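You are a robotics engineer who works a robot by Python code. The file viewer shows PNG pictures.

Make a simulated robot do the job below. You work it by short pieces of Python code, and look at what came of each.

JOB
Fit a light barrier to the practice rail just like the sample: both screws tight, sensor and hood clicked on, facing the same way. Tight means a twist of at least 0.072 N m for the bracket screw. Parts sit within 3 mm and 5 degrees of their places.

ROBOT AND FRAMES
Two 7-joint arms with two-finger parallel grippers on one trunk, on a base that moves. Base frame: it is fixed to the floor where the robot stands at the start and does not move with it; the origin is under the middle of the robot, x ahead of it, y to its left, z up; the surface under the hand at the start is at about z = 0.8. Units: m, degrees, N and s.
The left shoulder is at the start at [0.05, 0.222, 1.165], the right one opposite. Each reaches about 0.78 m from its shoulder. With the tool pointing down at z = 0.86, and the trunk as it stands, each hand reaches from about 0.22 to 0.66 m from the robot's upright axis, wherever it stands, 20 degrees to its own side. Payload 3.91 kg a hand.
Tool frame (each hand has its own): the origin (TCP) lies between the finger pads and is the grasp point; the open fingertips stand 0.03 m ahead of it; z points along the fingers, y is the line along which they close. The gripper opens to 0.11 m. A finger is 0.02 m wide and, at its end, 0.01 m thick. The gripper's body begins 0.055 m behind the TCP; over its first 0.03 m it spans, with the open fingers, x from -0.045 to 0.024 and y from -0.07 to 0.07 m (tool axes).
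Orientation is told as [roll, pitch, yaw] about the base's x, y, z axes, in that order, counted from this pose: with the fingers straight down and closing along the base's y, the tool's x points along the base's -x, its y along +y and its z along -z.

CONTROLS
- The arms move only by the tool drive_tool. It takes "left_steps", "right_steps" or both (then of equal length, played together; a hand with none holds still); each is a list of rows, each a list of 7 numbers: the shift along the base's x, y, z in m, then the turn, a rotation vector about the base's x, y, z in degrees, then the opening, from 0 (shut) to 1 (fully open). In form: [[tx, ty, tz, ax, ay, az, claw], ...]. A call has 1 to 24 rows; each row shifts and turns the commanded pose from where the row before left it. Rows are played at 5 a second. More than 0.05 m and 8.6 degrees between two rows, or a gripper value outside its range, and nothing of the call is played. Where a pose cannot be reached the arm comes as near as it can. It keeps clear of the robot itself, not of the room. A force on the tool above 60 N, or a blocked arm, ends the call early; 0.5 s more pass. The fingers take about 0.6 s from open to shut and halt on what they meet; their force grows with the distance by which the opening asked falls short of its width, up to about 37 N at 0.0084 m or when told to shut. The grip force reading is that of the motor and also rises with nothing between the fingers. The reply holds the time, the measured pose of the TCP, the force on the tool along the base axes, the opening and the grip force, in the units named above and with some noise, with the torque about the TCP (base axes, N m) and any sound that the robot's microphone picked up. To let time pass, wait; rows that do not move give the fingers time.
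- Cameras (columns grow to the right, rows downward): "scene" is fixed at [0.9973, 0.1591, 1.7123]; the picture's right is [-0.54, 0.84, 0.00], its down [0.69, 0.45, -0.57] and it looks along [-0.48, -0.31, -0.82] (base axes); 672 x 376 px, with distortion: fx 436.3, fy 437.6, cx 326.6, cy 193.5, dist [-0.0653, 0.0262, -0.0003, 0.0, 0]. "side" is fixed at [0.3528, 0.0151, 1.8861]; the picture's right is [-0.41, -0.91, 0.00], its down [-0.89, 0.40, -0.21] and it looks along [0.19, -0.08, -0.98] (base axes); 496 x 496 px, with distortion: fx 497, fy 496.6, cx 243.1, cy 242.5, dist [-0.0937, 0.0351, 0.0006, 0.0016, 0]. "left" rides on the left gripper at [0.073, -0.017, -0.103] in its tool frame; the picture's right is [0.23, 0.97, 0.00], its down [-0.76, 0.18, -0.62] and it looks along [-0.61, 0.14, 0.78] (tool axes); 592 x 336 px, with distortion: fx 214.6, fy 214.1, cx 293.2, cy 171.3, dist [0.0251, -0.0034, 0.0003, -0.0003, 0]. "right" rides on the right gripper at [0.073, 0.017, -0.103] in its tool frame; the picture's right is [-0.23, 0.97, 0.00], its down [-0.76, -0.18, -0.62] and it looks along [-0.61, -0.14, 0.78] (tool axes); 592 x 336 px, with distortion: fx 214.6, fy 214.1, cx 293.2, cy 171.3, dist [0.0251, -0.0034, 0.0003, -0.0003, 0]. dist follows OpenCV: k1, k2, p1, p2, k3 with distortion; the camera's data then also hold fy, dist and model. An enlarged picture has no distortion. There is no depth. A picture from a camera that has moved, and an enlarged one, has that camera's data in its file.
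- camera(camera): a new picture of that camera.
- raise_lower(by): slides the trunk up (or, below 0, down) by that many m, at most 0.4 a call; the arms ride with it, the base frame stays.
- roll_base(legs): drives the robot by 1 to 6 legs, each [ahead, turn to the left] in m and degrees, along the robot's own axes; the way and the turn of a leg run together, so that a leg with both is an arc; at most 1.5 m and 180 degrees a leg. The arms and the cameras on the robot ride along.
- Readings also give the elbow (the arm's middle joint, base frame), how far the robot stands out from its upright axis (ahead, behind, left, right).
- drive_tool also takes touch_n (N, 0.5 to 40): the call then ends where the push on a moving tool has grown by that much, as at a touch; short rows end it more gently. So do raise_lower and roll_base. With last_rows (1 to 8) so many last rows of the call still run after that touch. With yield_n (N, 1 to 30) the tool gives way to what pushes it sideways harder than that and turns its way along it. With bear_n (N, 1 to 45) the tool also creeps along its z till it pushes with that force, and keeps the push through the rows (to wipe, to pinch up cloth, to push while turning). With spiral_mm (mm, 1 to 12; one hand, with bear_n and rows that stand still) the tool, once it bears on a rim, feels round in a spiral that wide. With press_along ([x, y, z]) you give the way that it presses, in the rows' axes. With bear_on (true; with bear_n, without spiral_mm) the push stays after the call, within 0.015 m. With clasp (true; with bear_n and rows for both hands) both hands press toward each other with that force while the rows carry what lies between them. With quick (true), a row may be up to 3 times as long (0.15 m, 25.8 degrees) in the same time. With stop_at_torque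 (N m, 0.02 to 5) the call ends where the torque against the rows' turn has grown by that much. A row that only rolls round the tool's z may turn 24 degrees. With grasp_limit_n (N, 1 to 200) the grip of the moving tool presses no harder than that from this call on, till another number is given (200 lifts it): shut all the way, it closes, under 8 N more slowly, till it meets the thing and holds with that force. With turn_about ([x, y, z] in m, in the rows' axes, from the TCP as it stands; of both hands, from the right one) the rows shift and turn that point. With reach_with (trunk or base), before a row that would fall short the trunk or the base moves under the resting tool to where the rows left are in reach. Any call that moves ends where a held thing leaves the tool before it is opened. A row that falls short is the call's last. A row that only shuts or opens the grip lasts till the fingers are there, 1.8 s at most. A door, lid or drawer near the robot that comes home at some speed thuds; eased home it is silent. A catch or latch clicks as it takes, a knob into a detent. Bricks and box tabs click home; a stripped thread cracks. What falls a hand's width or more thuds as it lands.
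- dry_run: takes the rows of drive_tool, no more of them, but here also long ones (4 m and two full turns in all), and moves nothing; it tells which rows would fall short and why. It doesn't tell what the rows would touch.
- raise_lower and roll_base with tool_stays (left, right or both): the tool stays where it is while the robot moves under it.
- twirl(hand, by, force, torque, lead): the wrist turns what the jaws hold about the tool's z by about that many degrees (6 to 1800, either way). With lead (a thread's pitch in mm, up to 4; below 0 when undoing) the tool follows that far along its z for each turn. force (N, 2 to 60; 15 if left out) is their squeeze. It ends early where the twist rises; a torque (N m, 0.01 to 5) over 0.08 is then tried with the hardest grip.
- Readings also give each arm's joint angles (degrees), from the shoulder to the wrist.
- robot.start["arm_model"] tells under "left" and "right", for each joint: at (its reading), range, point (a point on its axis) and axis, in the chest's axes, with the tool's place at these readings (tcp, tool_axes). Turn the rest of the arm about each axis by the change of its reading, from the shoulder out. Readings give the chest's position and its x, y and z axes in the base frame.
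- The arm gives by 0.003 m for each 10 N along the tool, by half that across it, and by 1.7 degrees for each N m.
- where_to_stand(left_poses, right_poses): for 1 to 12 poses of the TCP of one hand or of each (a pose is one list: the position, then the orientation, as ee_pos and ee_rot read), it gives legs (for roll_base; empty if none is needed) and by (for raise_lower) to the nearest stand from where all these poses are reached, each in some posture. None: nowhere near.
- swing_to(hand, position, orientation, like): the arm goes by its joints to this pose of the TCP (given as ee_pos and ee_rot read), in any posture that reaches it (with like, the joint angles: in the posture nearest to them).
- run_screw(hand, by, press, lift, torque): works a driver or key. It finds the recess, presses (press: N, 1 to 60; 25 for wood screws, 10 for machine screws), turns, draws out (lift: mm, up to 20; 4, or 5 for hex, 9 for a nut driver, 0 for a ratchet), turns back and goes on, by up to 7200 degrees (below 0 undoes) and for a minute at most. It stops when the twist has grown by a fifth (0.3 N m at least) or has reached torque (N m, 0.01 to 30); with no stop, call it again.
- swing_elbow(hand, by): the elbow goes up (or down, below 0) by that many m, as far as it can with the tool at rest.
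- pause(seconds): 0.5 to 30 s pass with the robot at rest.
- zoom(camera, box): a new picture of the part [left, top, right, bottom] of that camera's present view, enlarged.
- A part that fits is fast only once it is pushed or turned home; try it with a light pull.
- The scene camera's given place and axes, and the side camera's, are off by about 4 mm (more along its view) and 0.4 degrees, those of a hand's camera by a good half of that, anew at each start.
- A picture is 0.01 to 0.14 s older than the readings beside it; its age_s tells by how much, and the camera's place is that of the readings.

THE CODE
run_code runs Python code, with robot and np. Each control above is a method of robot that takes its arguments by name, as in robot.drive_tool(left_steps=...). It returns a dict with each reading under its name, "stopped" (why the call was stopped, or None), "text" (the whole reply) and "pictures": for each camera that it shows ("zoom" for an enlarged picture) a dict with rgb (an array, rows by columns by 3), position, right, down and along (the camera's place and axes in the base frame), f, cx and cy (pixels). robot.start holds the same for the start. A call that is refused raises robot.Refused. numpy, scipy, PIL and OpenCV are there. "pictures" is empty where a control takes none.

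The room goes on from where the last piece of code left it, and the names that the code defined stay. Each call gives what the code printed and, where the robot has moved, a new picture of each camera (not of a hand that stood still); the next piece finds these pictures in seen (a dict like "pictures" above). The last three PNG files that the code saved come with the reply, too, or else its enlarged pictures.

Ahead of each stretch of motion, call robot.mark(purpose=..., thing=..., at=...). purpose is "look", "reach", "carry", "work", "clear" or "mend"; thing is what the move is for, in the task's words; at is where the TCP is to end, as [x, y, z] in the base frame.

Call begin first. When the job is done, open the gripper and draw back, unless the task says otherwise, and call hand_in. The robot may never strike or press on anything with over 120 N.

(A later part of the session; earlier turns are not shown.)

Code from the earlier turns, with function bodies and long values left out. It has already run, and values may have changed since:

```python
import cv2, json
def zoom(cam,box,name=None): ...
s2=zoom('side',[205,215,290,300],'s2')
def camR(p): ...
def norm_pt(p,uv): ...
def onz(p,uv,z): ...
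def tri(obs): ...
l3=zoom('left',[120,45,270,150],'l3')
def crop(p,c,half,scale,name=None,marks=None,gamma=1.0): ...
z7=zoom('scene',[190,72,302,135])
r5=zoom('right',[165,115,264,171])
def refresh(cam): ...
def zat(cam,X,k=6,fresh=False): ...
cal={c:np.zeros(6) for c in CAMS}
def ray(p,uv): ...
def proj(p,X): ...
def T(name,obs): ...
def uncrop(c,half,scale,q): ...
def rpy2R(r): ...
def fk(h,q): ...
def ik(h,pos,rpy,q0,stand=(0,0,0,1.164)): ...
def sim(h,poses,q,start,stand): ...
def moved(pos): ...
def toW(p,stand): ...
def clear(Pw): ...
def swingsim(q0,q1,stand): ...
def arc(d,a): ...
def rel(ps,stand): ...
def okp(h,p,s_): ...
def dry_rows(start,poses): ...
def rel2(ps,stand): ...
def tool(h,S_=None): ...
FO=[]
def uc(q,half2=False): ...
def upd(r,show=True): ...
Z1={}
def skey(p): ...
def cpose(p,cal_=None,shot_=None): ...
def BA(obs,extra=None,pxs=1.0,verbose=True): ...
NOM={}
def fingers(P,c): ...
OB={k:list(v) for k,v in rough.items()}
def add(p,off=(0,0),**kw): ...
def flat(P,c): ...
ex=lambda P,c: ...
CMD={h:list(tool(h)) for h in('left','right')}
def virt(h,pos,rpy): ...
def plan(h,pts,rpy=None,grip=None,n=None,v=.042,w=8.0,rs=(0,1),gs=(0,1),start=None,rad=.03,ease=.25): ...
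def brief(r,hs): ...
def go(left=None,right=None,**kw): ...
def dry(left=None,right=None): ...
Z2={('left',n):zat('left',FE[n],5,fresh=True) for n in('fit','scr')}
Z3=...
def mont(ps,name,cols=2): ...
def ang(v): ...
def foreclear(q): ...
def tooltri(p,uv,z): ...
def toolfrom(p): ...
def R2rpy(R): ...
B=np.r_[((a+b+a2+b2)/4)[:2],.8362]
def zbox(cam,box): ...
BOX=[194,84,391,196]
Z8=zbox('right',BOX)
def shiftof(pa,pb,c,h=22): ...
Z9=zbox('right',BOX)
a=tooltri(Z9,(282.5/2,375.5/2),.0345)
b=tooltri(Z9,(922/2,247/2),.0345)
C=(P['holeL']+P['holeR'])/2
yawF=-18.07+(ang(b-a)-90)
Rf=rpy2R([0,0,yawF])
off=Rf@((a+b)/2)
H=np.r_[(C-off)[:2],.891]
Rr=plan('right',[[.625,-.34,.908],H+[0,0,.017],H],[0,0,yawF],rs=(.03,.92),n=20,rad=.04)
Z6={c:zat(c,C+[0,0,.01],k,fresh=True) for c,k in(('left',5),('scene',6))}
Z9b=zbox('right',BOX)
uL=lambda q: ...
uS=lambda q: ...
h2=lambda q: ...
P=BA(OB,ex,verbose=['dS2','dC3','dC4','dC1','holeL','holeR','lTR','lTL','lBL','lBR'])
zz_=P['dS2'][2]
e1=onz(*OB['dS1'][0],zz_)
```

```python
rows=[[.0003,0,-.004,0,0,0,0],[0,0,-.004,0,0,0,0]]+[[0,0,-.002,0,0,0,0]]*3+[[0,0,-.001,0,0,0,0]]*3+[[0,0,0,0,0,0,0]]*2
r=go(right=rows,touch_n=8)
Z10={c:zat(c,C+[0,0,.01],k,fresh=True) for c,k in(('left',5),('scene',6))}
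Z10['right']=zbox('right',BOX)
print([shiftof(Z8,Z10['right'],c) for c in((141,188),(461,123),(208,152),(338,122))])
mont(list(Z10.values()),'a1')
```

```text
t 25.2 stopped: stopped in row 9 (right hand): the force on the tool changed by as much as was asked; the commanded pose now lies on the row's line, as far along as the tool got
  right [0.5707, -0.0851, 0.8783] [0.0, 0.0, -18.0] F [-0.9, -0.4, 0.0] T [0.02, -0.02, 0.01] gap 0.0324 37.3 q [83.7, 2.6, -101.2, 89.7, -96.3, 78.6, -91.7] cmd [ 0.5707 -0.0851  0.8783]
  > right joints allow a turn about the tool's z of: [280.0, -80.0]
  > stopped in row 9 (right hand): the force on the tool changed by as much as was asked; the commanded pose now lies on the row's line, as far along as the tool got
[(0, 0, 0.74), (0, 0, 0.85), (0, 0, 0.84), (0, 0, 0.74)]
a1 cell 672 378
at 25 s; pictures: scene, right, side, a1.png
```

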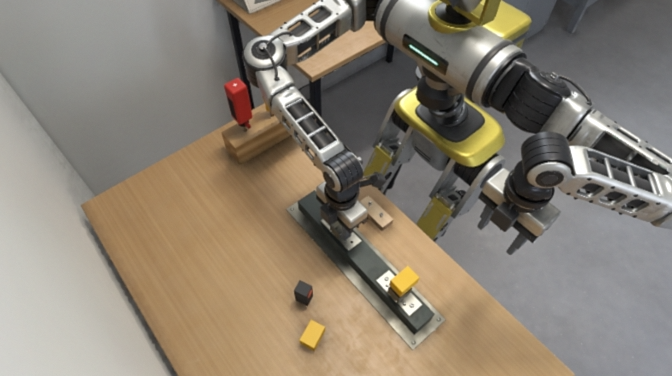

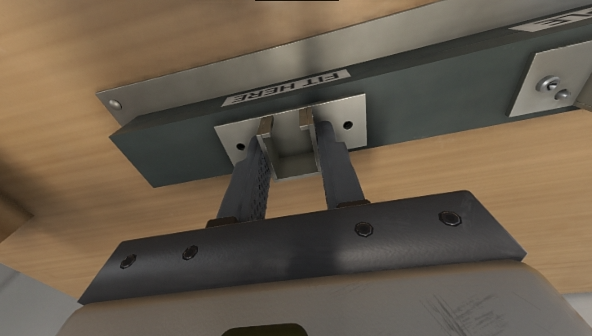

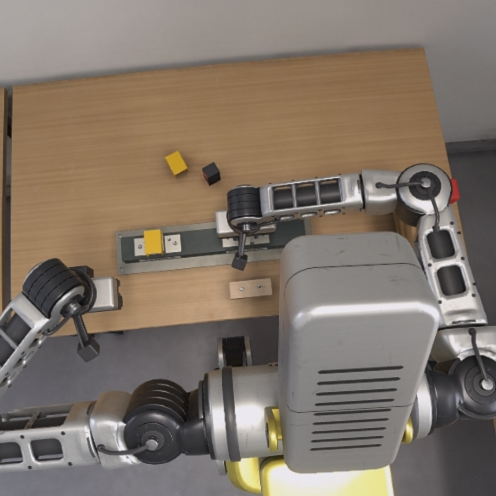

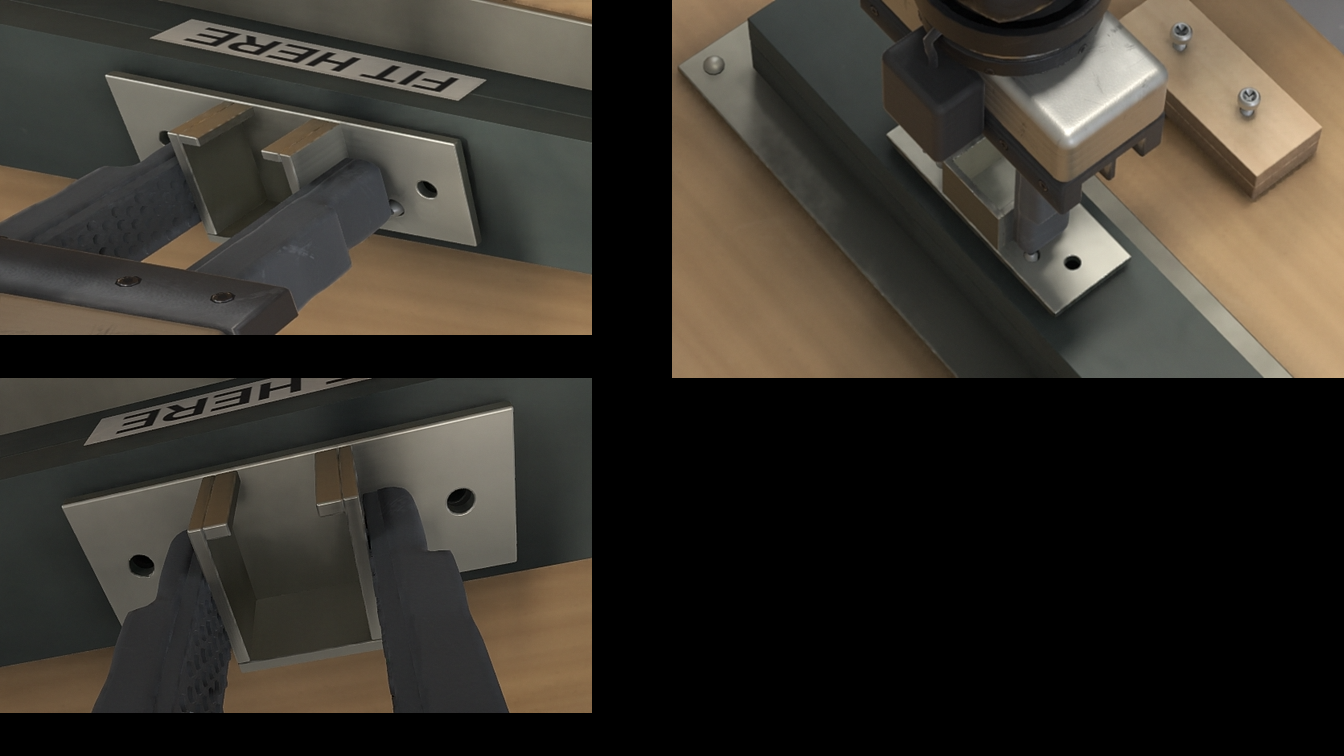

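```python
T('S2',[(Z10['left'],(427,189)),(Z10['scene'],(1073-672,263))])
T('C3',[(Z10['left'],(475,246)),(Z10['scene'],(1055-672,313))])
print(onz(Z10['left'],(106,78),.8425),P['dC1'],P['smpNR'],toolfrom(Z10['right'])[0])
```

```text
S2 [ 0.5824 -0.0478  0.8441] [0.14, 0.14]
C3 [ 0.6039 -0.0426  0.8443] [0.15, 0.15]
[ 0.5384 -0.1276  0.8425] [ 0.5368 -0.1266  0.8564] [0.5964 0.0545 0.8408] [ 0.5714 -0.0857  0.8778]
at 25 s; pictures: none, as the robot has not moved
```

```python
T('tipcorner',[(Z6['left'],uL((638,343))),(Z6['right'],h2((697,360)))])
a=zat('left',P['pinL'],6);b=zat('scene',P['pinL'],6)
mont([crop(a,proj(a,P['pinL']),70,5,gamma=.7,marks=[proj(a,P['pinL'])]),crop(b,proj(b,P['pinL']),70,5,gamma=.7,marks=[proj(b,P['pinL'])])],'a1')
a=zat('right',P['holeL'],6);b=zat('right',P['holeR'],6)
mont([crop(a,proj(a,P['holeL']),70,5,gamma=.5),crop(b,proj(b,P['holeR']),70,5,gamma=.5)],'a2')
```

```text
tipcorner [ 0.5684 -0.0663  0.8581] [0.25, 0.25]
a1 cell 700 700
a2 cell 700 700
at 25 s; pictures: a1.png, a2.png
```

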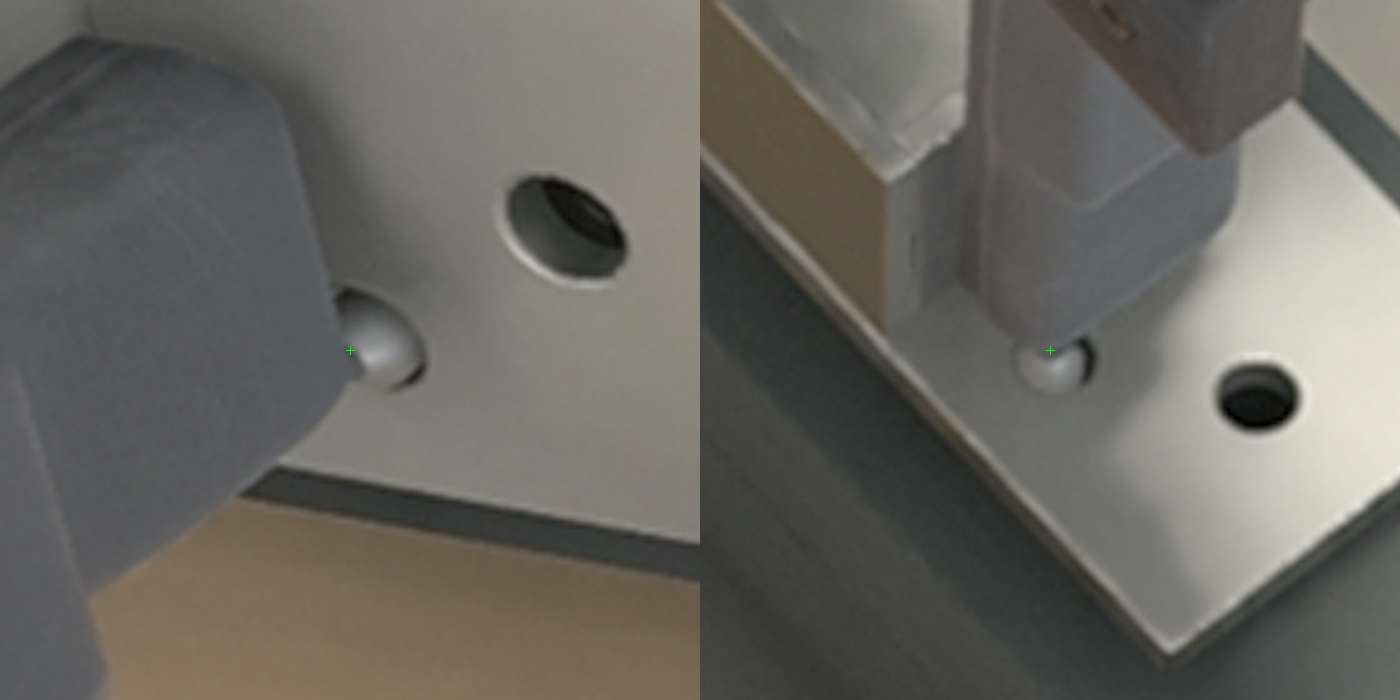

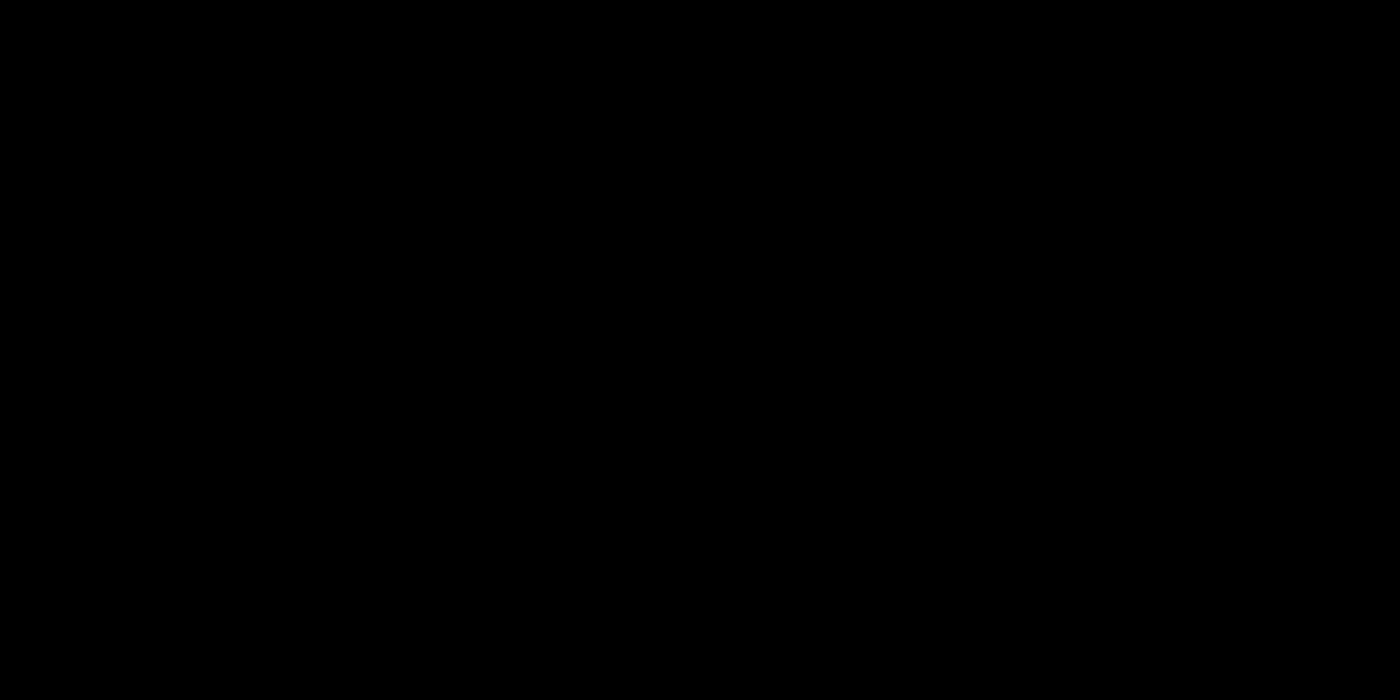

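```python
add(Z6['left'],tipc=uL((638,343)));add(Z6['right'],tipc=h2((697,360)))
def fingers(P,c):
    xs_=[];r=[]
    for p,t,R,xs,y,m in FO:
        o,Rc=NOM[p['cam']];cc=c[p['cam']];o=o+Rc@cc[:3];d=Rc@cv2.Rodrigues(cc[3:])[0]@m;xs_.append((o+d*(.03-o[2])/d[2],xs,y))
    dy=np.mean([(x[1]-y)*np.sign(y) for x,xs,y in xs_]);w=np.mean([x[0]*xs for x,xs,y in xs_]);fingers.v=(dy,w)
    for x,xs,y in xs_: r+=[(x[1]-y-dy*np.sign(y))/.0003,(x[0]-xs*w)/.0004]
    return r+[(P['tipc'][2]-(.8912-.03))/.0007,(P['pinL'][2]-(.878-.03))/.0007]
P=BA(OB,ex,verbose=['holeL','holeR','pinL','bS1','tipc','drvtop','drvhole','screwL','screwR']);print(np.round(fingers(P,cal),1),fingers.v)
CMD['right']=[np.array([.5714,-.0848,.878]),rpy2R([0,0,yawF])]
robot.mark(purpose='clear',thing='bracket',at=[.5714,-.0848,.879])
r=go(right=[[0,0,0,0,0,0,.33],[0,0,.001,0,0,0,.40]])
Z11={c:zat(c,C+[0,0,.01],k,fresh=True) for c,k in(('left',5),('scene',6))}
Z11['right']=zbox('right',BOX)
mont(list(Z11.values()),'a1')
```

```text
scene [-1.1   0.48 -2.55] [-0.096 -0.161  0.177]
side [-0.38 -2.2   0.47] [ 0.226 -0.097 -0.07 ]
left [-1.95 -0.75 -4.28] [-0.102 -0.282  0.201]
right [ 0.67 -2.78  1.37] [-0.043 -0.083 -0.205]
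 shot left [0.3239 0.0582 1.2494] [-0.01  0.02 -0.01] [-0.02  -0.005  0.054]
 shot left [ 0.5236 -0.0752  1.2488] [-0.01 -0.2  -0.21] [ 0.029  0.001 -0.019]
 shot left [0.4503 0.2175 1.1616] [-0.16  0.22 -0.19] [-0.037 -0.049  0.009]
 shot right [ 0.6735 -0.4195  1.2478] [-0.25 -0.34 -0.2 ] [ 0.041 -0.038 -0.017]
 shot right [ 0.301  -0.2595  1.2345] [ 0.23 -0.19  0.53] [ 0.023 -0.015  0.019]
 shot right [ 0.4028 -0.3703  1.2316] [-0.42  1.06 -0.15] [-0.09   0.014 -0.057]
 shot right [ 0.7088 -0.3956  0.9394] [-0.67 -0.07  0.44] [-0.001 -0.025 -0.005]
 shot right [ 0.3961 -0.4317  1.2522] [ 0.15  0.01 -0.01] [-0.     0.008  0.003]
 shot right [ 0.6675 -0.2706  1.0499] [-0.    0.77 -0.  ] [-0.051  0.     0.012]
 shot right [ 0.508  -0.046   0.9942] [-0.03 -0.32 -0.05] [ 0.018 -0.006  0.007]
 shot left [0.4504 0.2168 1.1635] [ 0.04 -0.15 -0.05] [0.009 0.005 0.014]
holeR [ 0.5584 -0.1205  0.8392] sd [0.3  0.29 0.52] [0.06, 0.2, 0.36, 0.03, 0.23, 0.08]
holeL [ 0.582  -0.0481  0.8391] sd [0.34 0.31 0.52] [0.05, 0.16, 0.31, 0.08, 0.17, 0.09]
screwR [ 0.4593 -0.0693  0.8294] sd [0.34 0.32 0.55] [0.16, 0.16, 0.05, 0.19, 0.19, 0.07]
screwL [ 0.4717 -0.0312  0.8294] sd [0.35 0.32 0.55] [0.15, 0.09, 0.17, 0.22, 0.18, 0.09]
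bS1 [ 0.625  -0.3589  0.8031] sd [0.3  0.3  0.55] [0.18, 0.25, 0.22, 0.09, 0.19, 0.08]
pinL [ 0.5874 -0.0626  0.8476] sd [0.35 0.33 0.56] [0.05, 0.02, 0.07]
drvtop [ 0.4639 -0.444   1.0258] sd [0.32 0.32 0.58] [0.47, 0.1, 0.34, 0.07, 0.19]
drvhole [ 0.4629 -0.4459  0.8689] sd [0.41 0.5  0.79] [0.21, 0.21]
tipc [ 0.5678 -0.0658  0.8607] sd [0.41 0.42 0.54] [0.22, 0.22]
[-0.3  0.1 -0.2  1.1  0.3 -0.2  0.3 -0.6 -0.1 -0.3 -0.1 -0.1 -0.7 -0.3 -0.7 -1.  -0.7 -0.6] (np.float64(0.0013022236578682416), np.float64(0.009804962430447112))
t 25.7 stopped: None
  right [0.5706, -0.085, 0.8784] [0.0, 0.0, -18.0] F [-0.7, -0.6, 0.1] T [0.05, -0.03, 0.0] gap 0.044 0.1 q [83.7, 2.6, -101.2, 89.8, -96.3, 78.6, -91.6] cmd [ 0.5714 -0.0848  0.879 ]
  > right joints allow a turn about the tool's z of: [280.0, -80.0]
a1 cell 672 378
at 26 s; pictures: scene, right, side, a1.png
```

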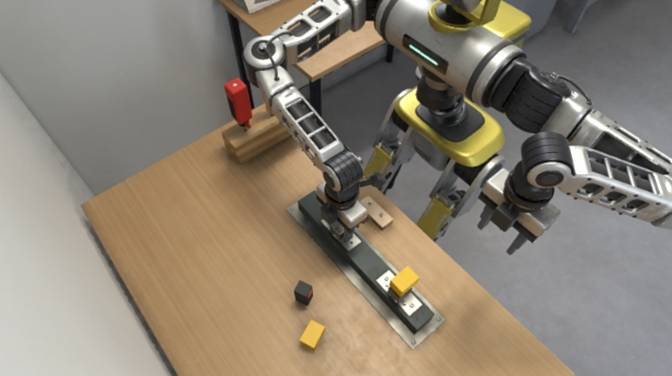

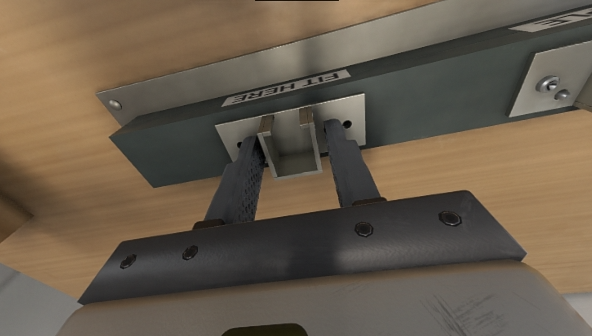

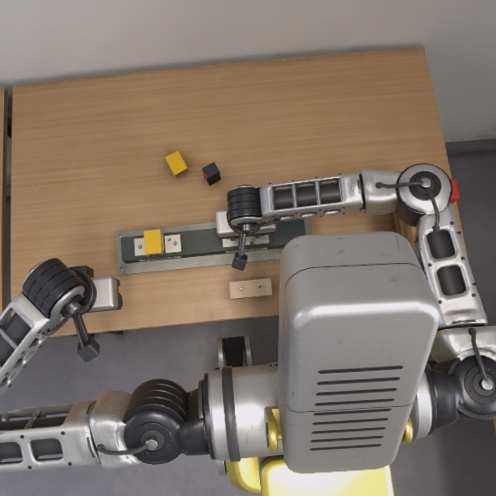

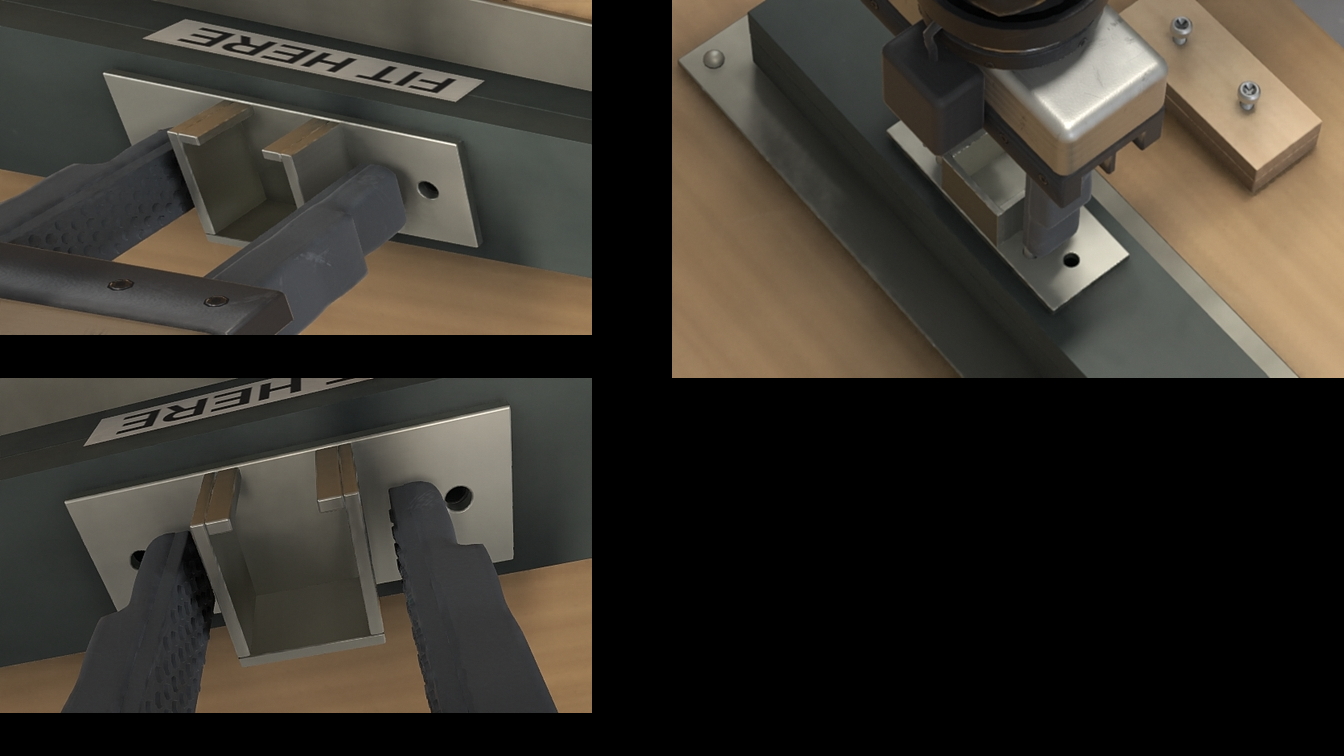

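```python
add(Z11['left'],lTR=(141,38),lBR=(183,19),lTL=(458,102),lBL=(484,81),eS2=(428.5,190),eC3=(477,247),eC4=(456,143),eC1=(103,74))
add(Z11['scene'],(672,0),eS2=(1071.5,260.5),eC3=(1053,310),eC4=(1129,254),eC2=(886,132))
add(Z11['right'],(0,378),lTR=(84,446),eS2=(458.5,498.5),eC3=(513,559),eC4=(510,407),eC1=(65,502))
P=BA(OB,ex,verbose=['eS2','eC1','eC3','eC4','smpNR','holeL'])
d1=Z1['right','drv'];d2=Z2['right','drv'];d3=Z3['drv']
pa=T('padNa',[(d2,(230,92)),(d1,(240,433-335))]);pb=T('padNb',[(d2,(326,68)),(d1,(323,414-335))])
pc=T('padNc',[(d2,(224,50)),(d1,(267,377-335)),(r5,uncrop((296,168),(200,167),2.5,(233,401)))]);pd=T('padNd',[(d2,(303,29)),(d1,(336,362-335)),(r5,uncrop((296,168),(200,167),2.5,(480,418)))])
u7=lambda q:uncrop((336,189),(220,189),2.5,q)
fa=T('padFa',[(d3,(943-592,536-335)),(z7,u7((266,357)))]);fb=T('padFb',[(d3,(885-592,525-335)),(z7,u7((353,444)))])
fc=T('padFc',[(d3,(930-592,457-335)),(z7,u7((337,641)))]);fd=T('padFd',[(d3,(882-592,444-335)),(z7,u7((423,728)))])
print(ang(pb-pa),ang(pd-pc),ang(fb-fa),ang(fd-fc),(pa+pb+fa+fb)/4,(pc+pd+fc+fd)/4,np.linalg.norm(fa+fb-pa-pb)/2)
zt=P['drvtop'][2]
print(ang(onz(d2,(326,68),pa[2])-onz(d2,(230,92),pa[2])),ang(onz(d2,(322,193),zt)-onz(d2,(281,201),zt)),np.linalg.norm(onz(d2,(381,170),zt-.004)-onz(d2,(220,205),zt-.004)))
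```

```text
scene [-1.33  0.58 -2.54] [-0.086 -0.152  0.178]
side [-0.29 -2.24  0.47] [ 0.226 -0.097 -0.065]
left [-1.99 -0.78 -4.28] [-0.11  -0.279  0.215]
right [ 0.72 -2.77  1.31] [-0.046 -0.09  -0.208]
 shot left [0.3239 0.0582 1.2494] [-0.07  0.04 -0.04] [-0.019 -0.01   0.046]
 shot left [ 0.5236 -0.0752  1.2488] [-0.06 -0.18 -0.24] [ 0.029 -0.004 -0.028]
 shot left [0.4503 0.2175 1.1616] [-0.11  0.32 -0.27] [-0.041 -0.068  0.003]
 shot right [ 0.6735 -0.4195  1.2478] [-0.24 -0.33 -0.19] [ 0.04  -0.034 -0.015]
 shot right [ 0.301  -0.2595  1.2345] [ 0.21 -0.17  0.56] [ 0.024 -0.019  0.023]
 shot right [ 0.4028 -0.3703  1.2316] [-0.45  1.08 -0.14] [-0.09   0.011 -0.053]
 shot right [ 0.7088 -0.3956  0.9394] [-0.65 -0.03  0.46] [-0.002 -0.024 -0.005]
 shot right [ 0.3961 -0.4317  1.2522] [0.11 0.03 0.  ] [-0.002  0.006  0.003]
 shot right [ 0.6675 -0.2706  1.0499] [0.   0.82 0.01] [-0.054  0.     0.012]
 shot right [ 0.508  -0.046   0.9942] [-0.14 -0.25 -0.09] [ 0.017 -0.014  0.01 ]
 shot left [0.4503 0.2168 1.1636] [-0.12 -0.29  0.19] [0.011 0.024 0.028]
 shot right [ 0.5072 -0.0469  0.9805] [ 0.5  -0.1  -0.08] [ 0.003  0.025 -0.011]
 shot left [0.4504 0.2168 1.1635] [ 0.02 -0.1  -0.07] [0.004 0.001 0.013]
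holeL [ 0.582  -0.0482  0.8392] sd [0.32 0.29 0.52] [0.06, 0.16, 0.28, 0.08, 0.15, 0.08]
smpNR [0.5959 0.0548 0.8431] sd [0.39 0.35 0.59] [0.34, 0.22, 0.14, 0.18, 0.04]
eS2 [ 0.5822 -0.0481  0.843 ] sd [0.36 0.34 0.62] [0.17, 0.17, 0.2]
eC3 [ 0.6038 -0.0429  0.8433] sd [0.37 0.34 0.61] [0.1, 0.08, 0.05]
eC4 [ 0.568  -0.0311  0.843 ] sd [0.35 0.33 0.61] [0.21, 0.06, 0.2]
eC1 [ 0.5367 -0.1263  0.8426] sd [0.42 1.03 1.34] [0.13, 0.13]
padNa [ 0.4395 -0.4497  0.9949] [0.07, 0.07]
padNb [ 0.4483 -0.4254  0.9926] [0.11, 0.11]
padNc [ 0.4386 -0.4499  0.9332] [0.27, 0.34, 0.24]
padNd [ 0.4471 -0.4255  0.932 ] [0.24, 0.56, 0.34]
padFa [ 0.4802 -0.4632  0.9956] [0.11, 0.11]
padFb [ 0.4877 -0.4381  0.9969] [1.03, 1.03]
padFc [ 0.4805 -0.4629  0.9328] [0.49, 0.49]
padFd [ 0.4868 -0.4392  0.9312] [0.8, 0.8]
70.2141663469702 70.64156080477487 73.29665065357554 75.0242859205785 [ 0.4639 -0.4441  0.995 ] [ 0.4633 -0.4444  0.9323] 0.04220186655642841
71.55634957090622 69.64899143410699 0.04104776093503622
at 26 s; pictures: none, as the robot has not moved
```

```python
D=np.array([.4637,-.4442,.981]);yD=-108.7
Rr=plan('right',[[.571,-.088,.96],[.505,-.31,1.09],D+[0,0,.109],D],[0,0,yD],grip=.6,rs=(.15,.7),gs=(.15,.5),n=20,rad=.035);print(np.abs(Rr).max(0));dry(right=Rr)
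d=zat('scene',P['drvtop'],6,fresh=True);im=d['rgb'].astype(int);m=(im.min(2)>190);c=proj(d,P['drvtop']);yy,xx=np.nonzero(m);k=np.hypot(xx-c[0],yy-c[1])<25;e=np.array([xx[k].mean(),yy[k].mean()])-c;print('driver top px off',e)
assert np.linalg.norm(e)<4
robot.mark(purpose='reach',thing='electric screwdriver',at=D.tolist())
r=go(right=Rr)
Z12={c:zat(c,[.4637,-.4442,.96],k,fresh=True) for c,k in(('right',2),('scene',3),('side',4))}
mont(list(Z12.values()),'a1');print(toolfrom(Z12['right'])[0])
```

```text
[0.0101 0.0327 0.0308 0.     0.     8.2531 0.6   ]
every row is in reach
driver top px off [-1.3112 -0.2938]
t 30.2 stopped: None
  right [0.4651, -0.4444, 0.9809] [0.0, 0.2, -108.8] F [0.1, -0.5, 0.2] T [0.0, 0.02, 0.03] gap 0.0656 0.0 q [95.5, 71.4, -94.7, 116.0, -88.1, 89.6, -44.8] cmd [ 0.4637 -0.4442  0.981 ]
  > right joints allow a turn about the tool's z of: [210.0, -120.0]
a1 cell 672 496
[ 0.465  -0.443   0.9819]
at 30 s; pictures: scene, right, side, a1.png
```

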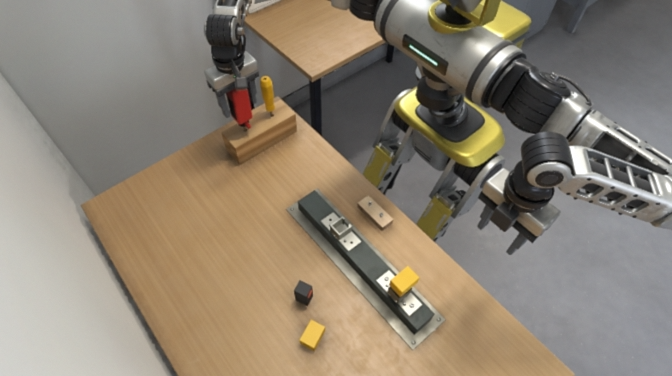

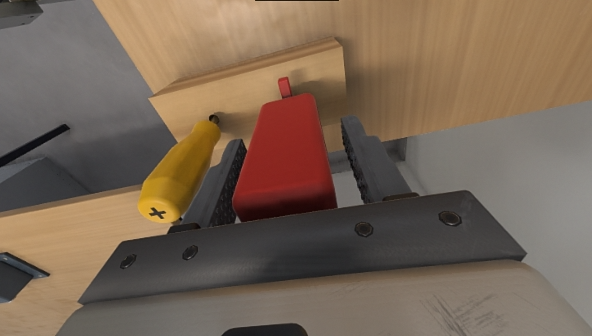

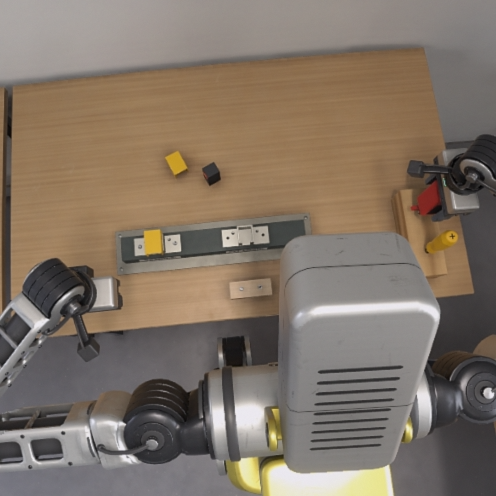

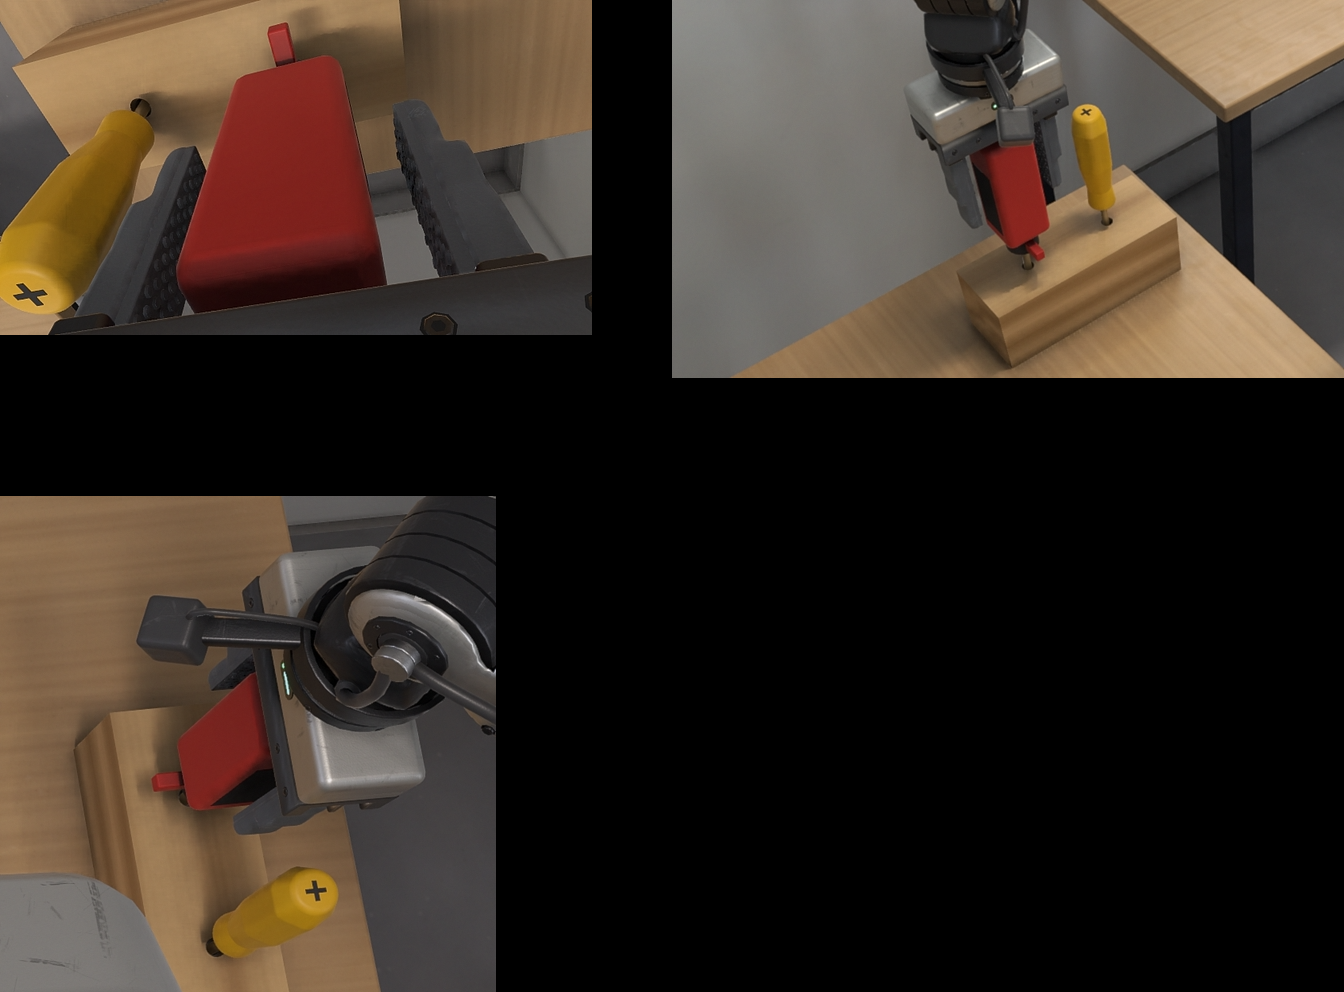

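```python
Z13={c:zat(c,C+[0,0,.01],6,fresh=True) for c in('scene','side','left')}
r=go(right=[[0,0,0,0,0,0,.45],[0,0,0,0,0,0,0],[0,0,0,0,0,0,0]])
DB=[190,55,390,168];Zd0=zbox('right',DB)
robot.mark(purpose='carry',thing='electric screwdriver',at=[.4593,-.0693,1.0])
r=go(right=plan('right',[D+[0,0,.078]],n=6))
Zd1=zbox('right',DB);Zd2=zat('scene',[.4637,-.4442,.93],6,fresh=True)
mont([Zd0,Zd1,Zd2],'a1');mont(list(Z13.values()),'a2')
```

```text
t 31.3 stopped: None
  right [0.4649, -0.4444, 0.9808] [-0.1, 0.2, -108.8] F [0.2, 0.8, 0.0] T [0.06, 0.03, 0.01] gap 0.0417 36.8 q [95.4, 71.4, -94.6, 115.9, -88.0, 89.6, -44.8] cmd [ 0.4637 -0.4442  0.981 ]
  > left_mean force: [0.02, 0.01, -0.23]
  > right_mean force: [0.1, 0.17, 0.38]
  > right joints allow a turn about the tool's z of: [210.0, -120.0]
t 32.9 stopped: None
  right [0.4654, -0.4445, 1.0601] [-0.1, 0.2, -108.8] F [-0.4, -0.5, -3.3] T [-0.02, 0.0, 0.02] gap 0.0417 36.0 q [104.3, 69.9, -90.0, 113.5, -79.8, 100.2, -44.8] cmd [ 0.4637 -0.4442  1.059 ]
  > right joints allow a turn about the tool's z of: [210.0, -120.0]
a1 cell 672 378
a2 cell 672 496
at 33 s; pictures: scene, right, side, a1.png, a2.png
```

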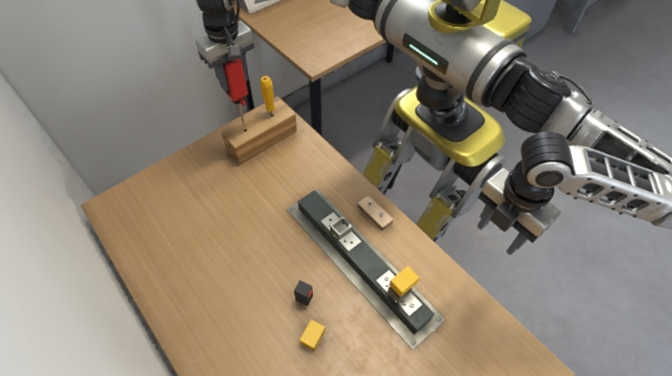

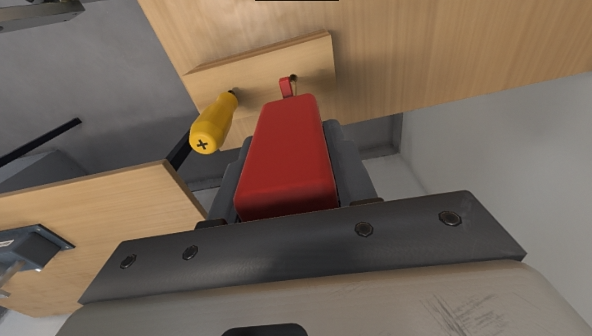

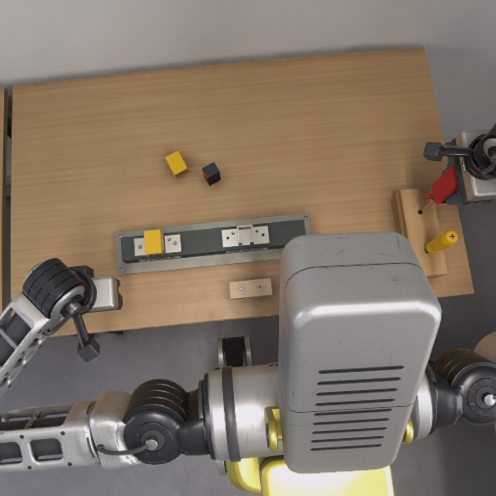

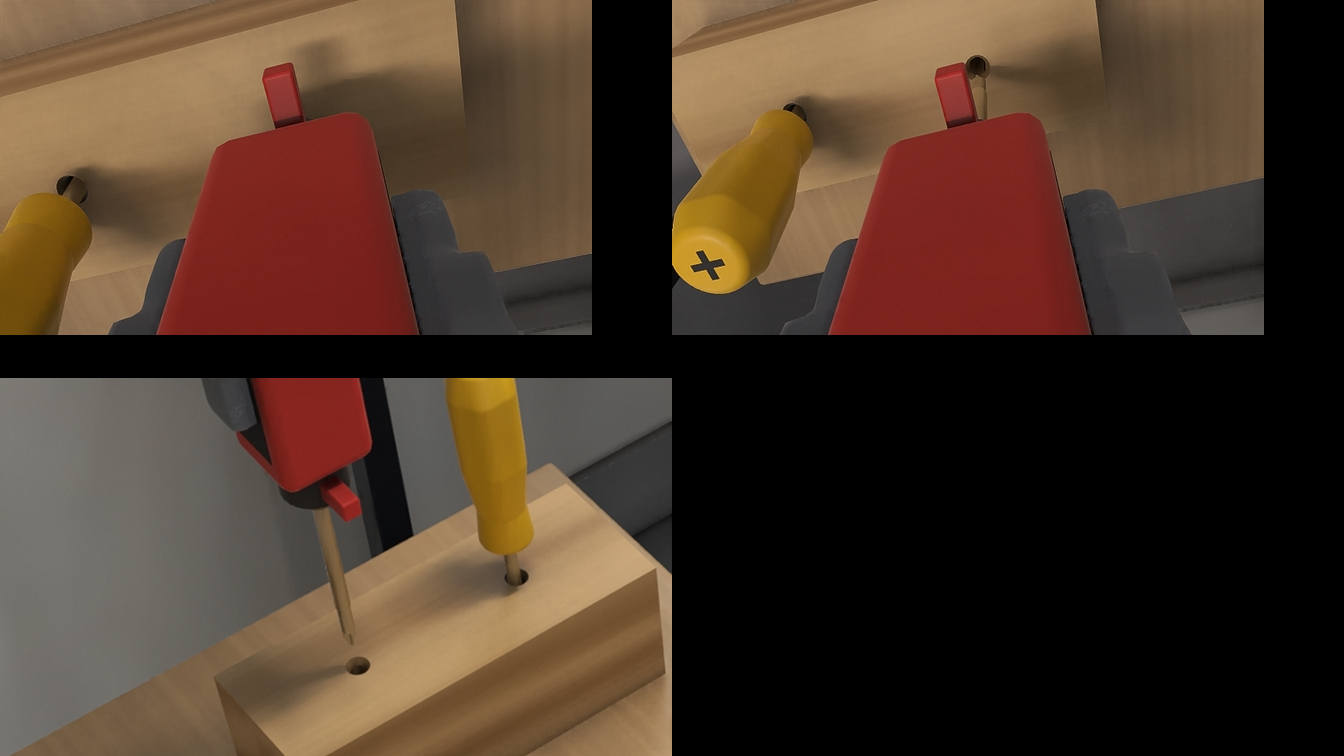

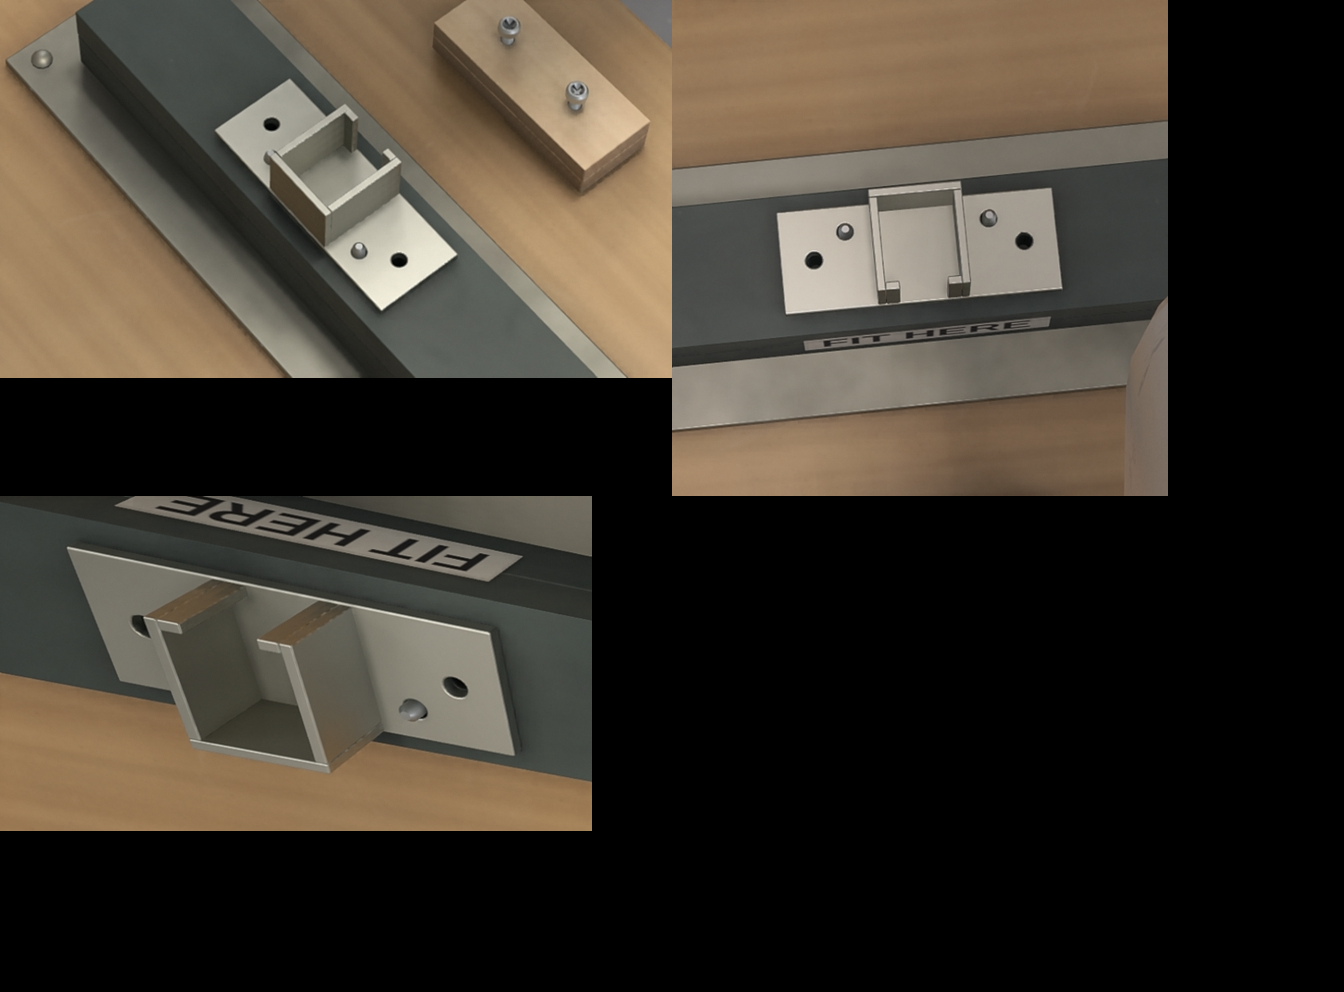

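```python
g=np.array([.4635,-.445,.878])
Zt={c:zat(c,g,6,fresh=True) for c in('scene','side','right')}
CT={c:proj(Zt[c],g).round() for c in Zt}
mont([crop(Zt[c],CT[c],45,5,gamma=.75) for c in Zt],'a1',3)
b1=zat('side',[.4637,-.4442,.97],6);b2=zat('scene',[.4637,-.4442,.97],6)
mont([crop(b,proj(b,[.4637,-.4442,.97]),100,3.5,gamma=.65) for b in(b1,b2)],'a2')
```

```text
a1 cell 450 450
a2 cell 700 700
at 33 s; pictures: a1.png, a2.png
```

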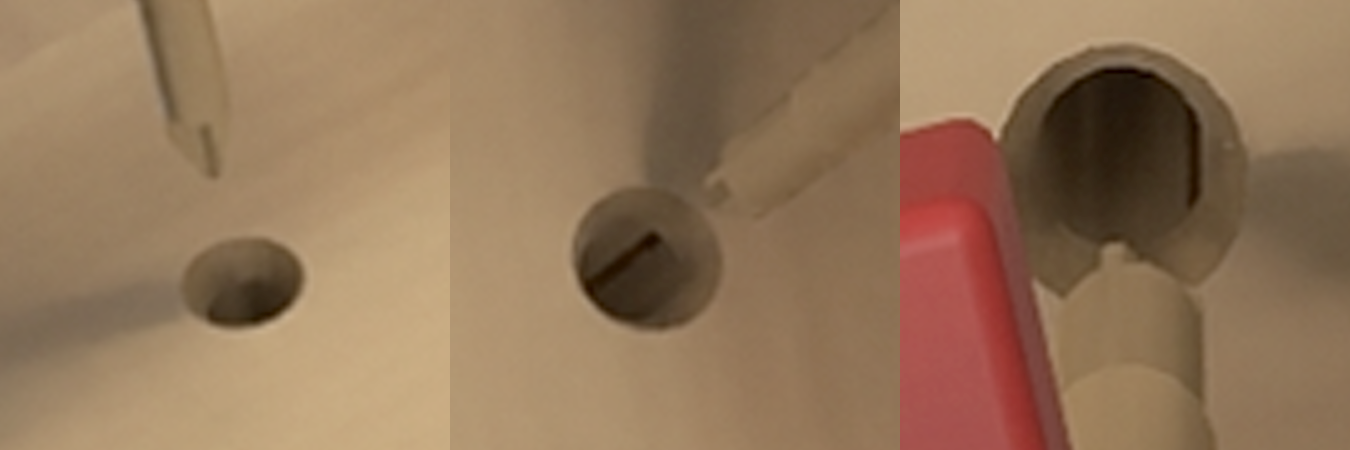

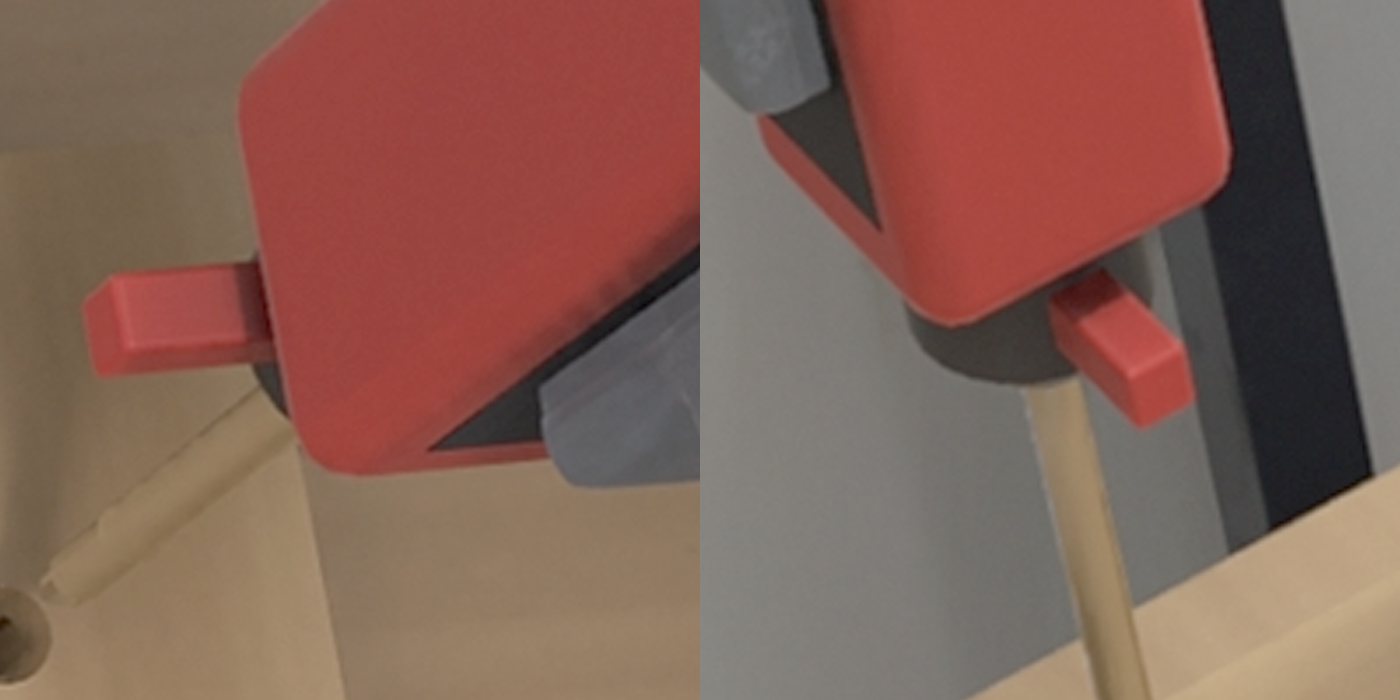

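```python
def uq(c,q,i): return uncrop(CT[c],45,5,(q[0]-450*i,q[1]))
for i,(c,tp,hl) in enumerate((('scene',(212,176),(243,282)),('side',(712,199),(647,258)),('right',(1117,247),(1122,176)))):
    add(Zt[c],tip0=uq(c,tp,i),drvhole=uq(c,hl,i))
add(Zd1,ytop=(707.5-672,265))
add(Z13['scene'],eS1=(272,124.5),eC1=(290,80),sokFL=(327,214),sokFR=(270,154),sokNL=(402,160),sokNR=(345,105))
add(Z13['side'],(672,0),eS1=(1024.5,241),eS2=(814,260.5),eC1=(1062,288),eC2=(1051,188),eC3=(777,213),eC4=(786,314),sokFL=(868,189),sokFR=(961,181),sokNL=(878,289),sokNR=(970,281))
add(Z13['left'],(0,496),eS2=(455.5,688),eC1=(67,547),eC2=(119,681),eC3=(514,755),eC4=(490,632),lTL=(491,581),lBL=(523,557),sokFL=(329,772),sokFR=(192,748),sokNL=(291,645),sokNR=(145,617))
P=BA(OB,ex,verbose=False)
for n in('tip0','drvhole','eS1','eS2','holeR','holeL','screwR','screwL','sokFL','sokFR','sokNL','sokNR'):T(n,OB[n])
t,R=toolfrom(Zt['right']);print(t,R2rpy(R));TIP=R.T@(P['tip0']-t);print('TIP',TIP,tooltri(Zt['right'],uq('right',(1117,247),2),TIP[2]))
TIPRAY=(Zt['right'],uq('right',(1117,247),2))
```

```text
scene [-1.35  0.95 -2.48] [-0.069 -0.15   0.19 ]
side [-0.29 -2.07  0.64] [ 0.239 -0.101 -0.055]
left [-2.04 -0.79 -4.16] [-0.107 -0.267  0.223]
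right [ 0.75 -2.79  1.45] [-0.053 -0.094 -0.199]
tip0 [ 0.4635 -0.4451  0.884 ] [0.18, 0.23, 0.3]
drvhole [ 0.4629 -0.4457  0.8693] [0.24, 0.19, 0.29, 0.13, 0.2]
eS1 [ 0.5579 -0.1202  0.8429] [0.1, 0.1]
eS2 [ 0.5822 -0.048   0.8433] [0.15, 0.19, 0.23, 0.26, 0.39]
holeR [ 0.5584 -0.1206  0.8393] [0.06, 0.19, 0.33, 0.03, 0.21, 0.08]
holeL [ 0.5821 -0.0482  0.8392] [0.05, 0.15, 0.29, 0.07, 0.16, 0.08]
screwR [ 0.4594 -0.0694  0.8294] [0.15, 0.16, 0.04, 0.21, 0.19, 0.08]
screwL [ 0.4718 -0.0313  0.8293] [0.15, 0.07, 0.18, 0.23, 0.18, 0.1]
sokFL [ 0.5923 -0.0742  0.8681] [0.19, 0.28, 0.22]
sokFR [ 0.5821 -0.1055  0.868 ] [0.28, 0.07, 0.29]
sokNL [ 0.5577 -0.0628  0.8679] [0.33, 0.41, 0.35]
sokNR [ 0.5478 -0.0938  0.8671] [0.13, 0.05, 0.16]
[ 0.4646 -0.4446  1.0595] [  -0.0983    0.1975 -108.6883]
TIP [-0.0012 -0.0006  0.1753] [-0.0011 -0.0007  0.1753]
at 33 s; pictures: none, as the robot has not moved
```

```python
RD=rpy2R([0,0,yD])
def tcp_for(tip): return np.array(tip)-RD@TIP
G=tcp_for(P['screwR']+[0,0,.006])
Rr=plan('right',[G+[0,-.02,.05],G],n=13,rad=.04);dry(right=Rr)
robot.mark(purpose='reach',thing='screw',at=G.tolist())
r=go(right=Rr)
def look(g,cams=('scene','left','right'),half=45,sc=5,name='a1',gamma=.8,marks=None):
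    global Zt,CT,LK
    Zt={c:zat(c,g,6 if c!='right' else 4,fresh=True) for c in cams};CT={c:proj(Zt[c],g).round() for c in Zt};LK=(half,sc,list(cams))
    mont([crop(Zt[c],CT[c],half,sc,gamma=gamma,marks=None if marks is None else [proj(Zt[c],m) for m in marks]) for c in Zt],name,3)
def uq(c,q): 
    half,sc,cams=LK;return uncrop(CT[c],half,sc,(q[0]-int(2*half*sc)*cams.index(c),q[1]))
look(P['screwR']+[0,0,.003])
```

```text
every row is in reach
t 35.9 stopped: None
  right [0.4622, -0.068, 1.0114] [-0.1, 0.2, -108.8] F [0.4, -0.2, -2.9] T [0.01, -0.01, 0.0] gap 0.0417 36.5 q [103.6, 5.4, -92.9, 115.8, -78.4, 82.6, 20.1] cmd [ 0.4604 -0.0684  1.0107]
  > right joints allow a turn about the tool's z of: [190.0, -190.0]
a1 cell 450 450
at 36 s; pictures: scene, right, side, a1.png
```

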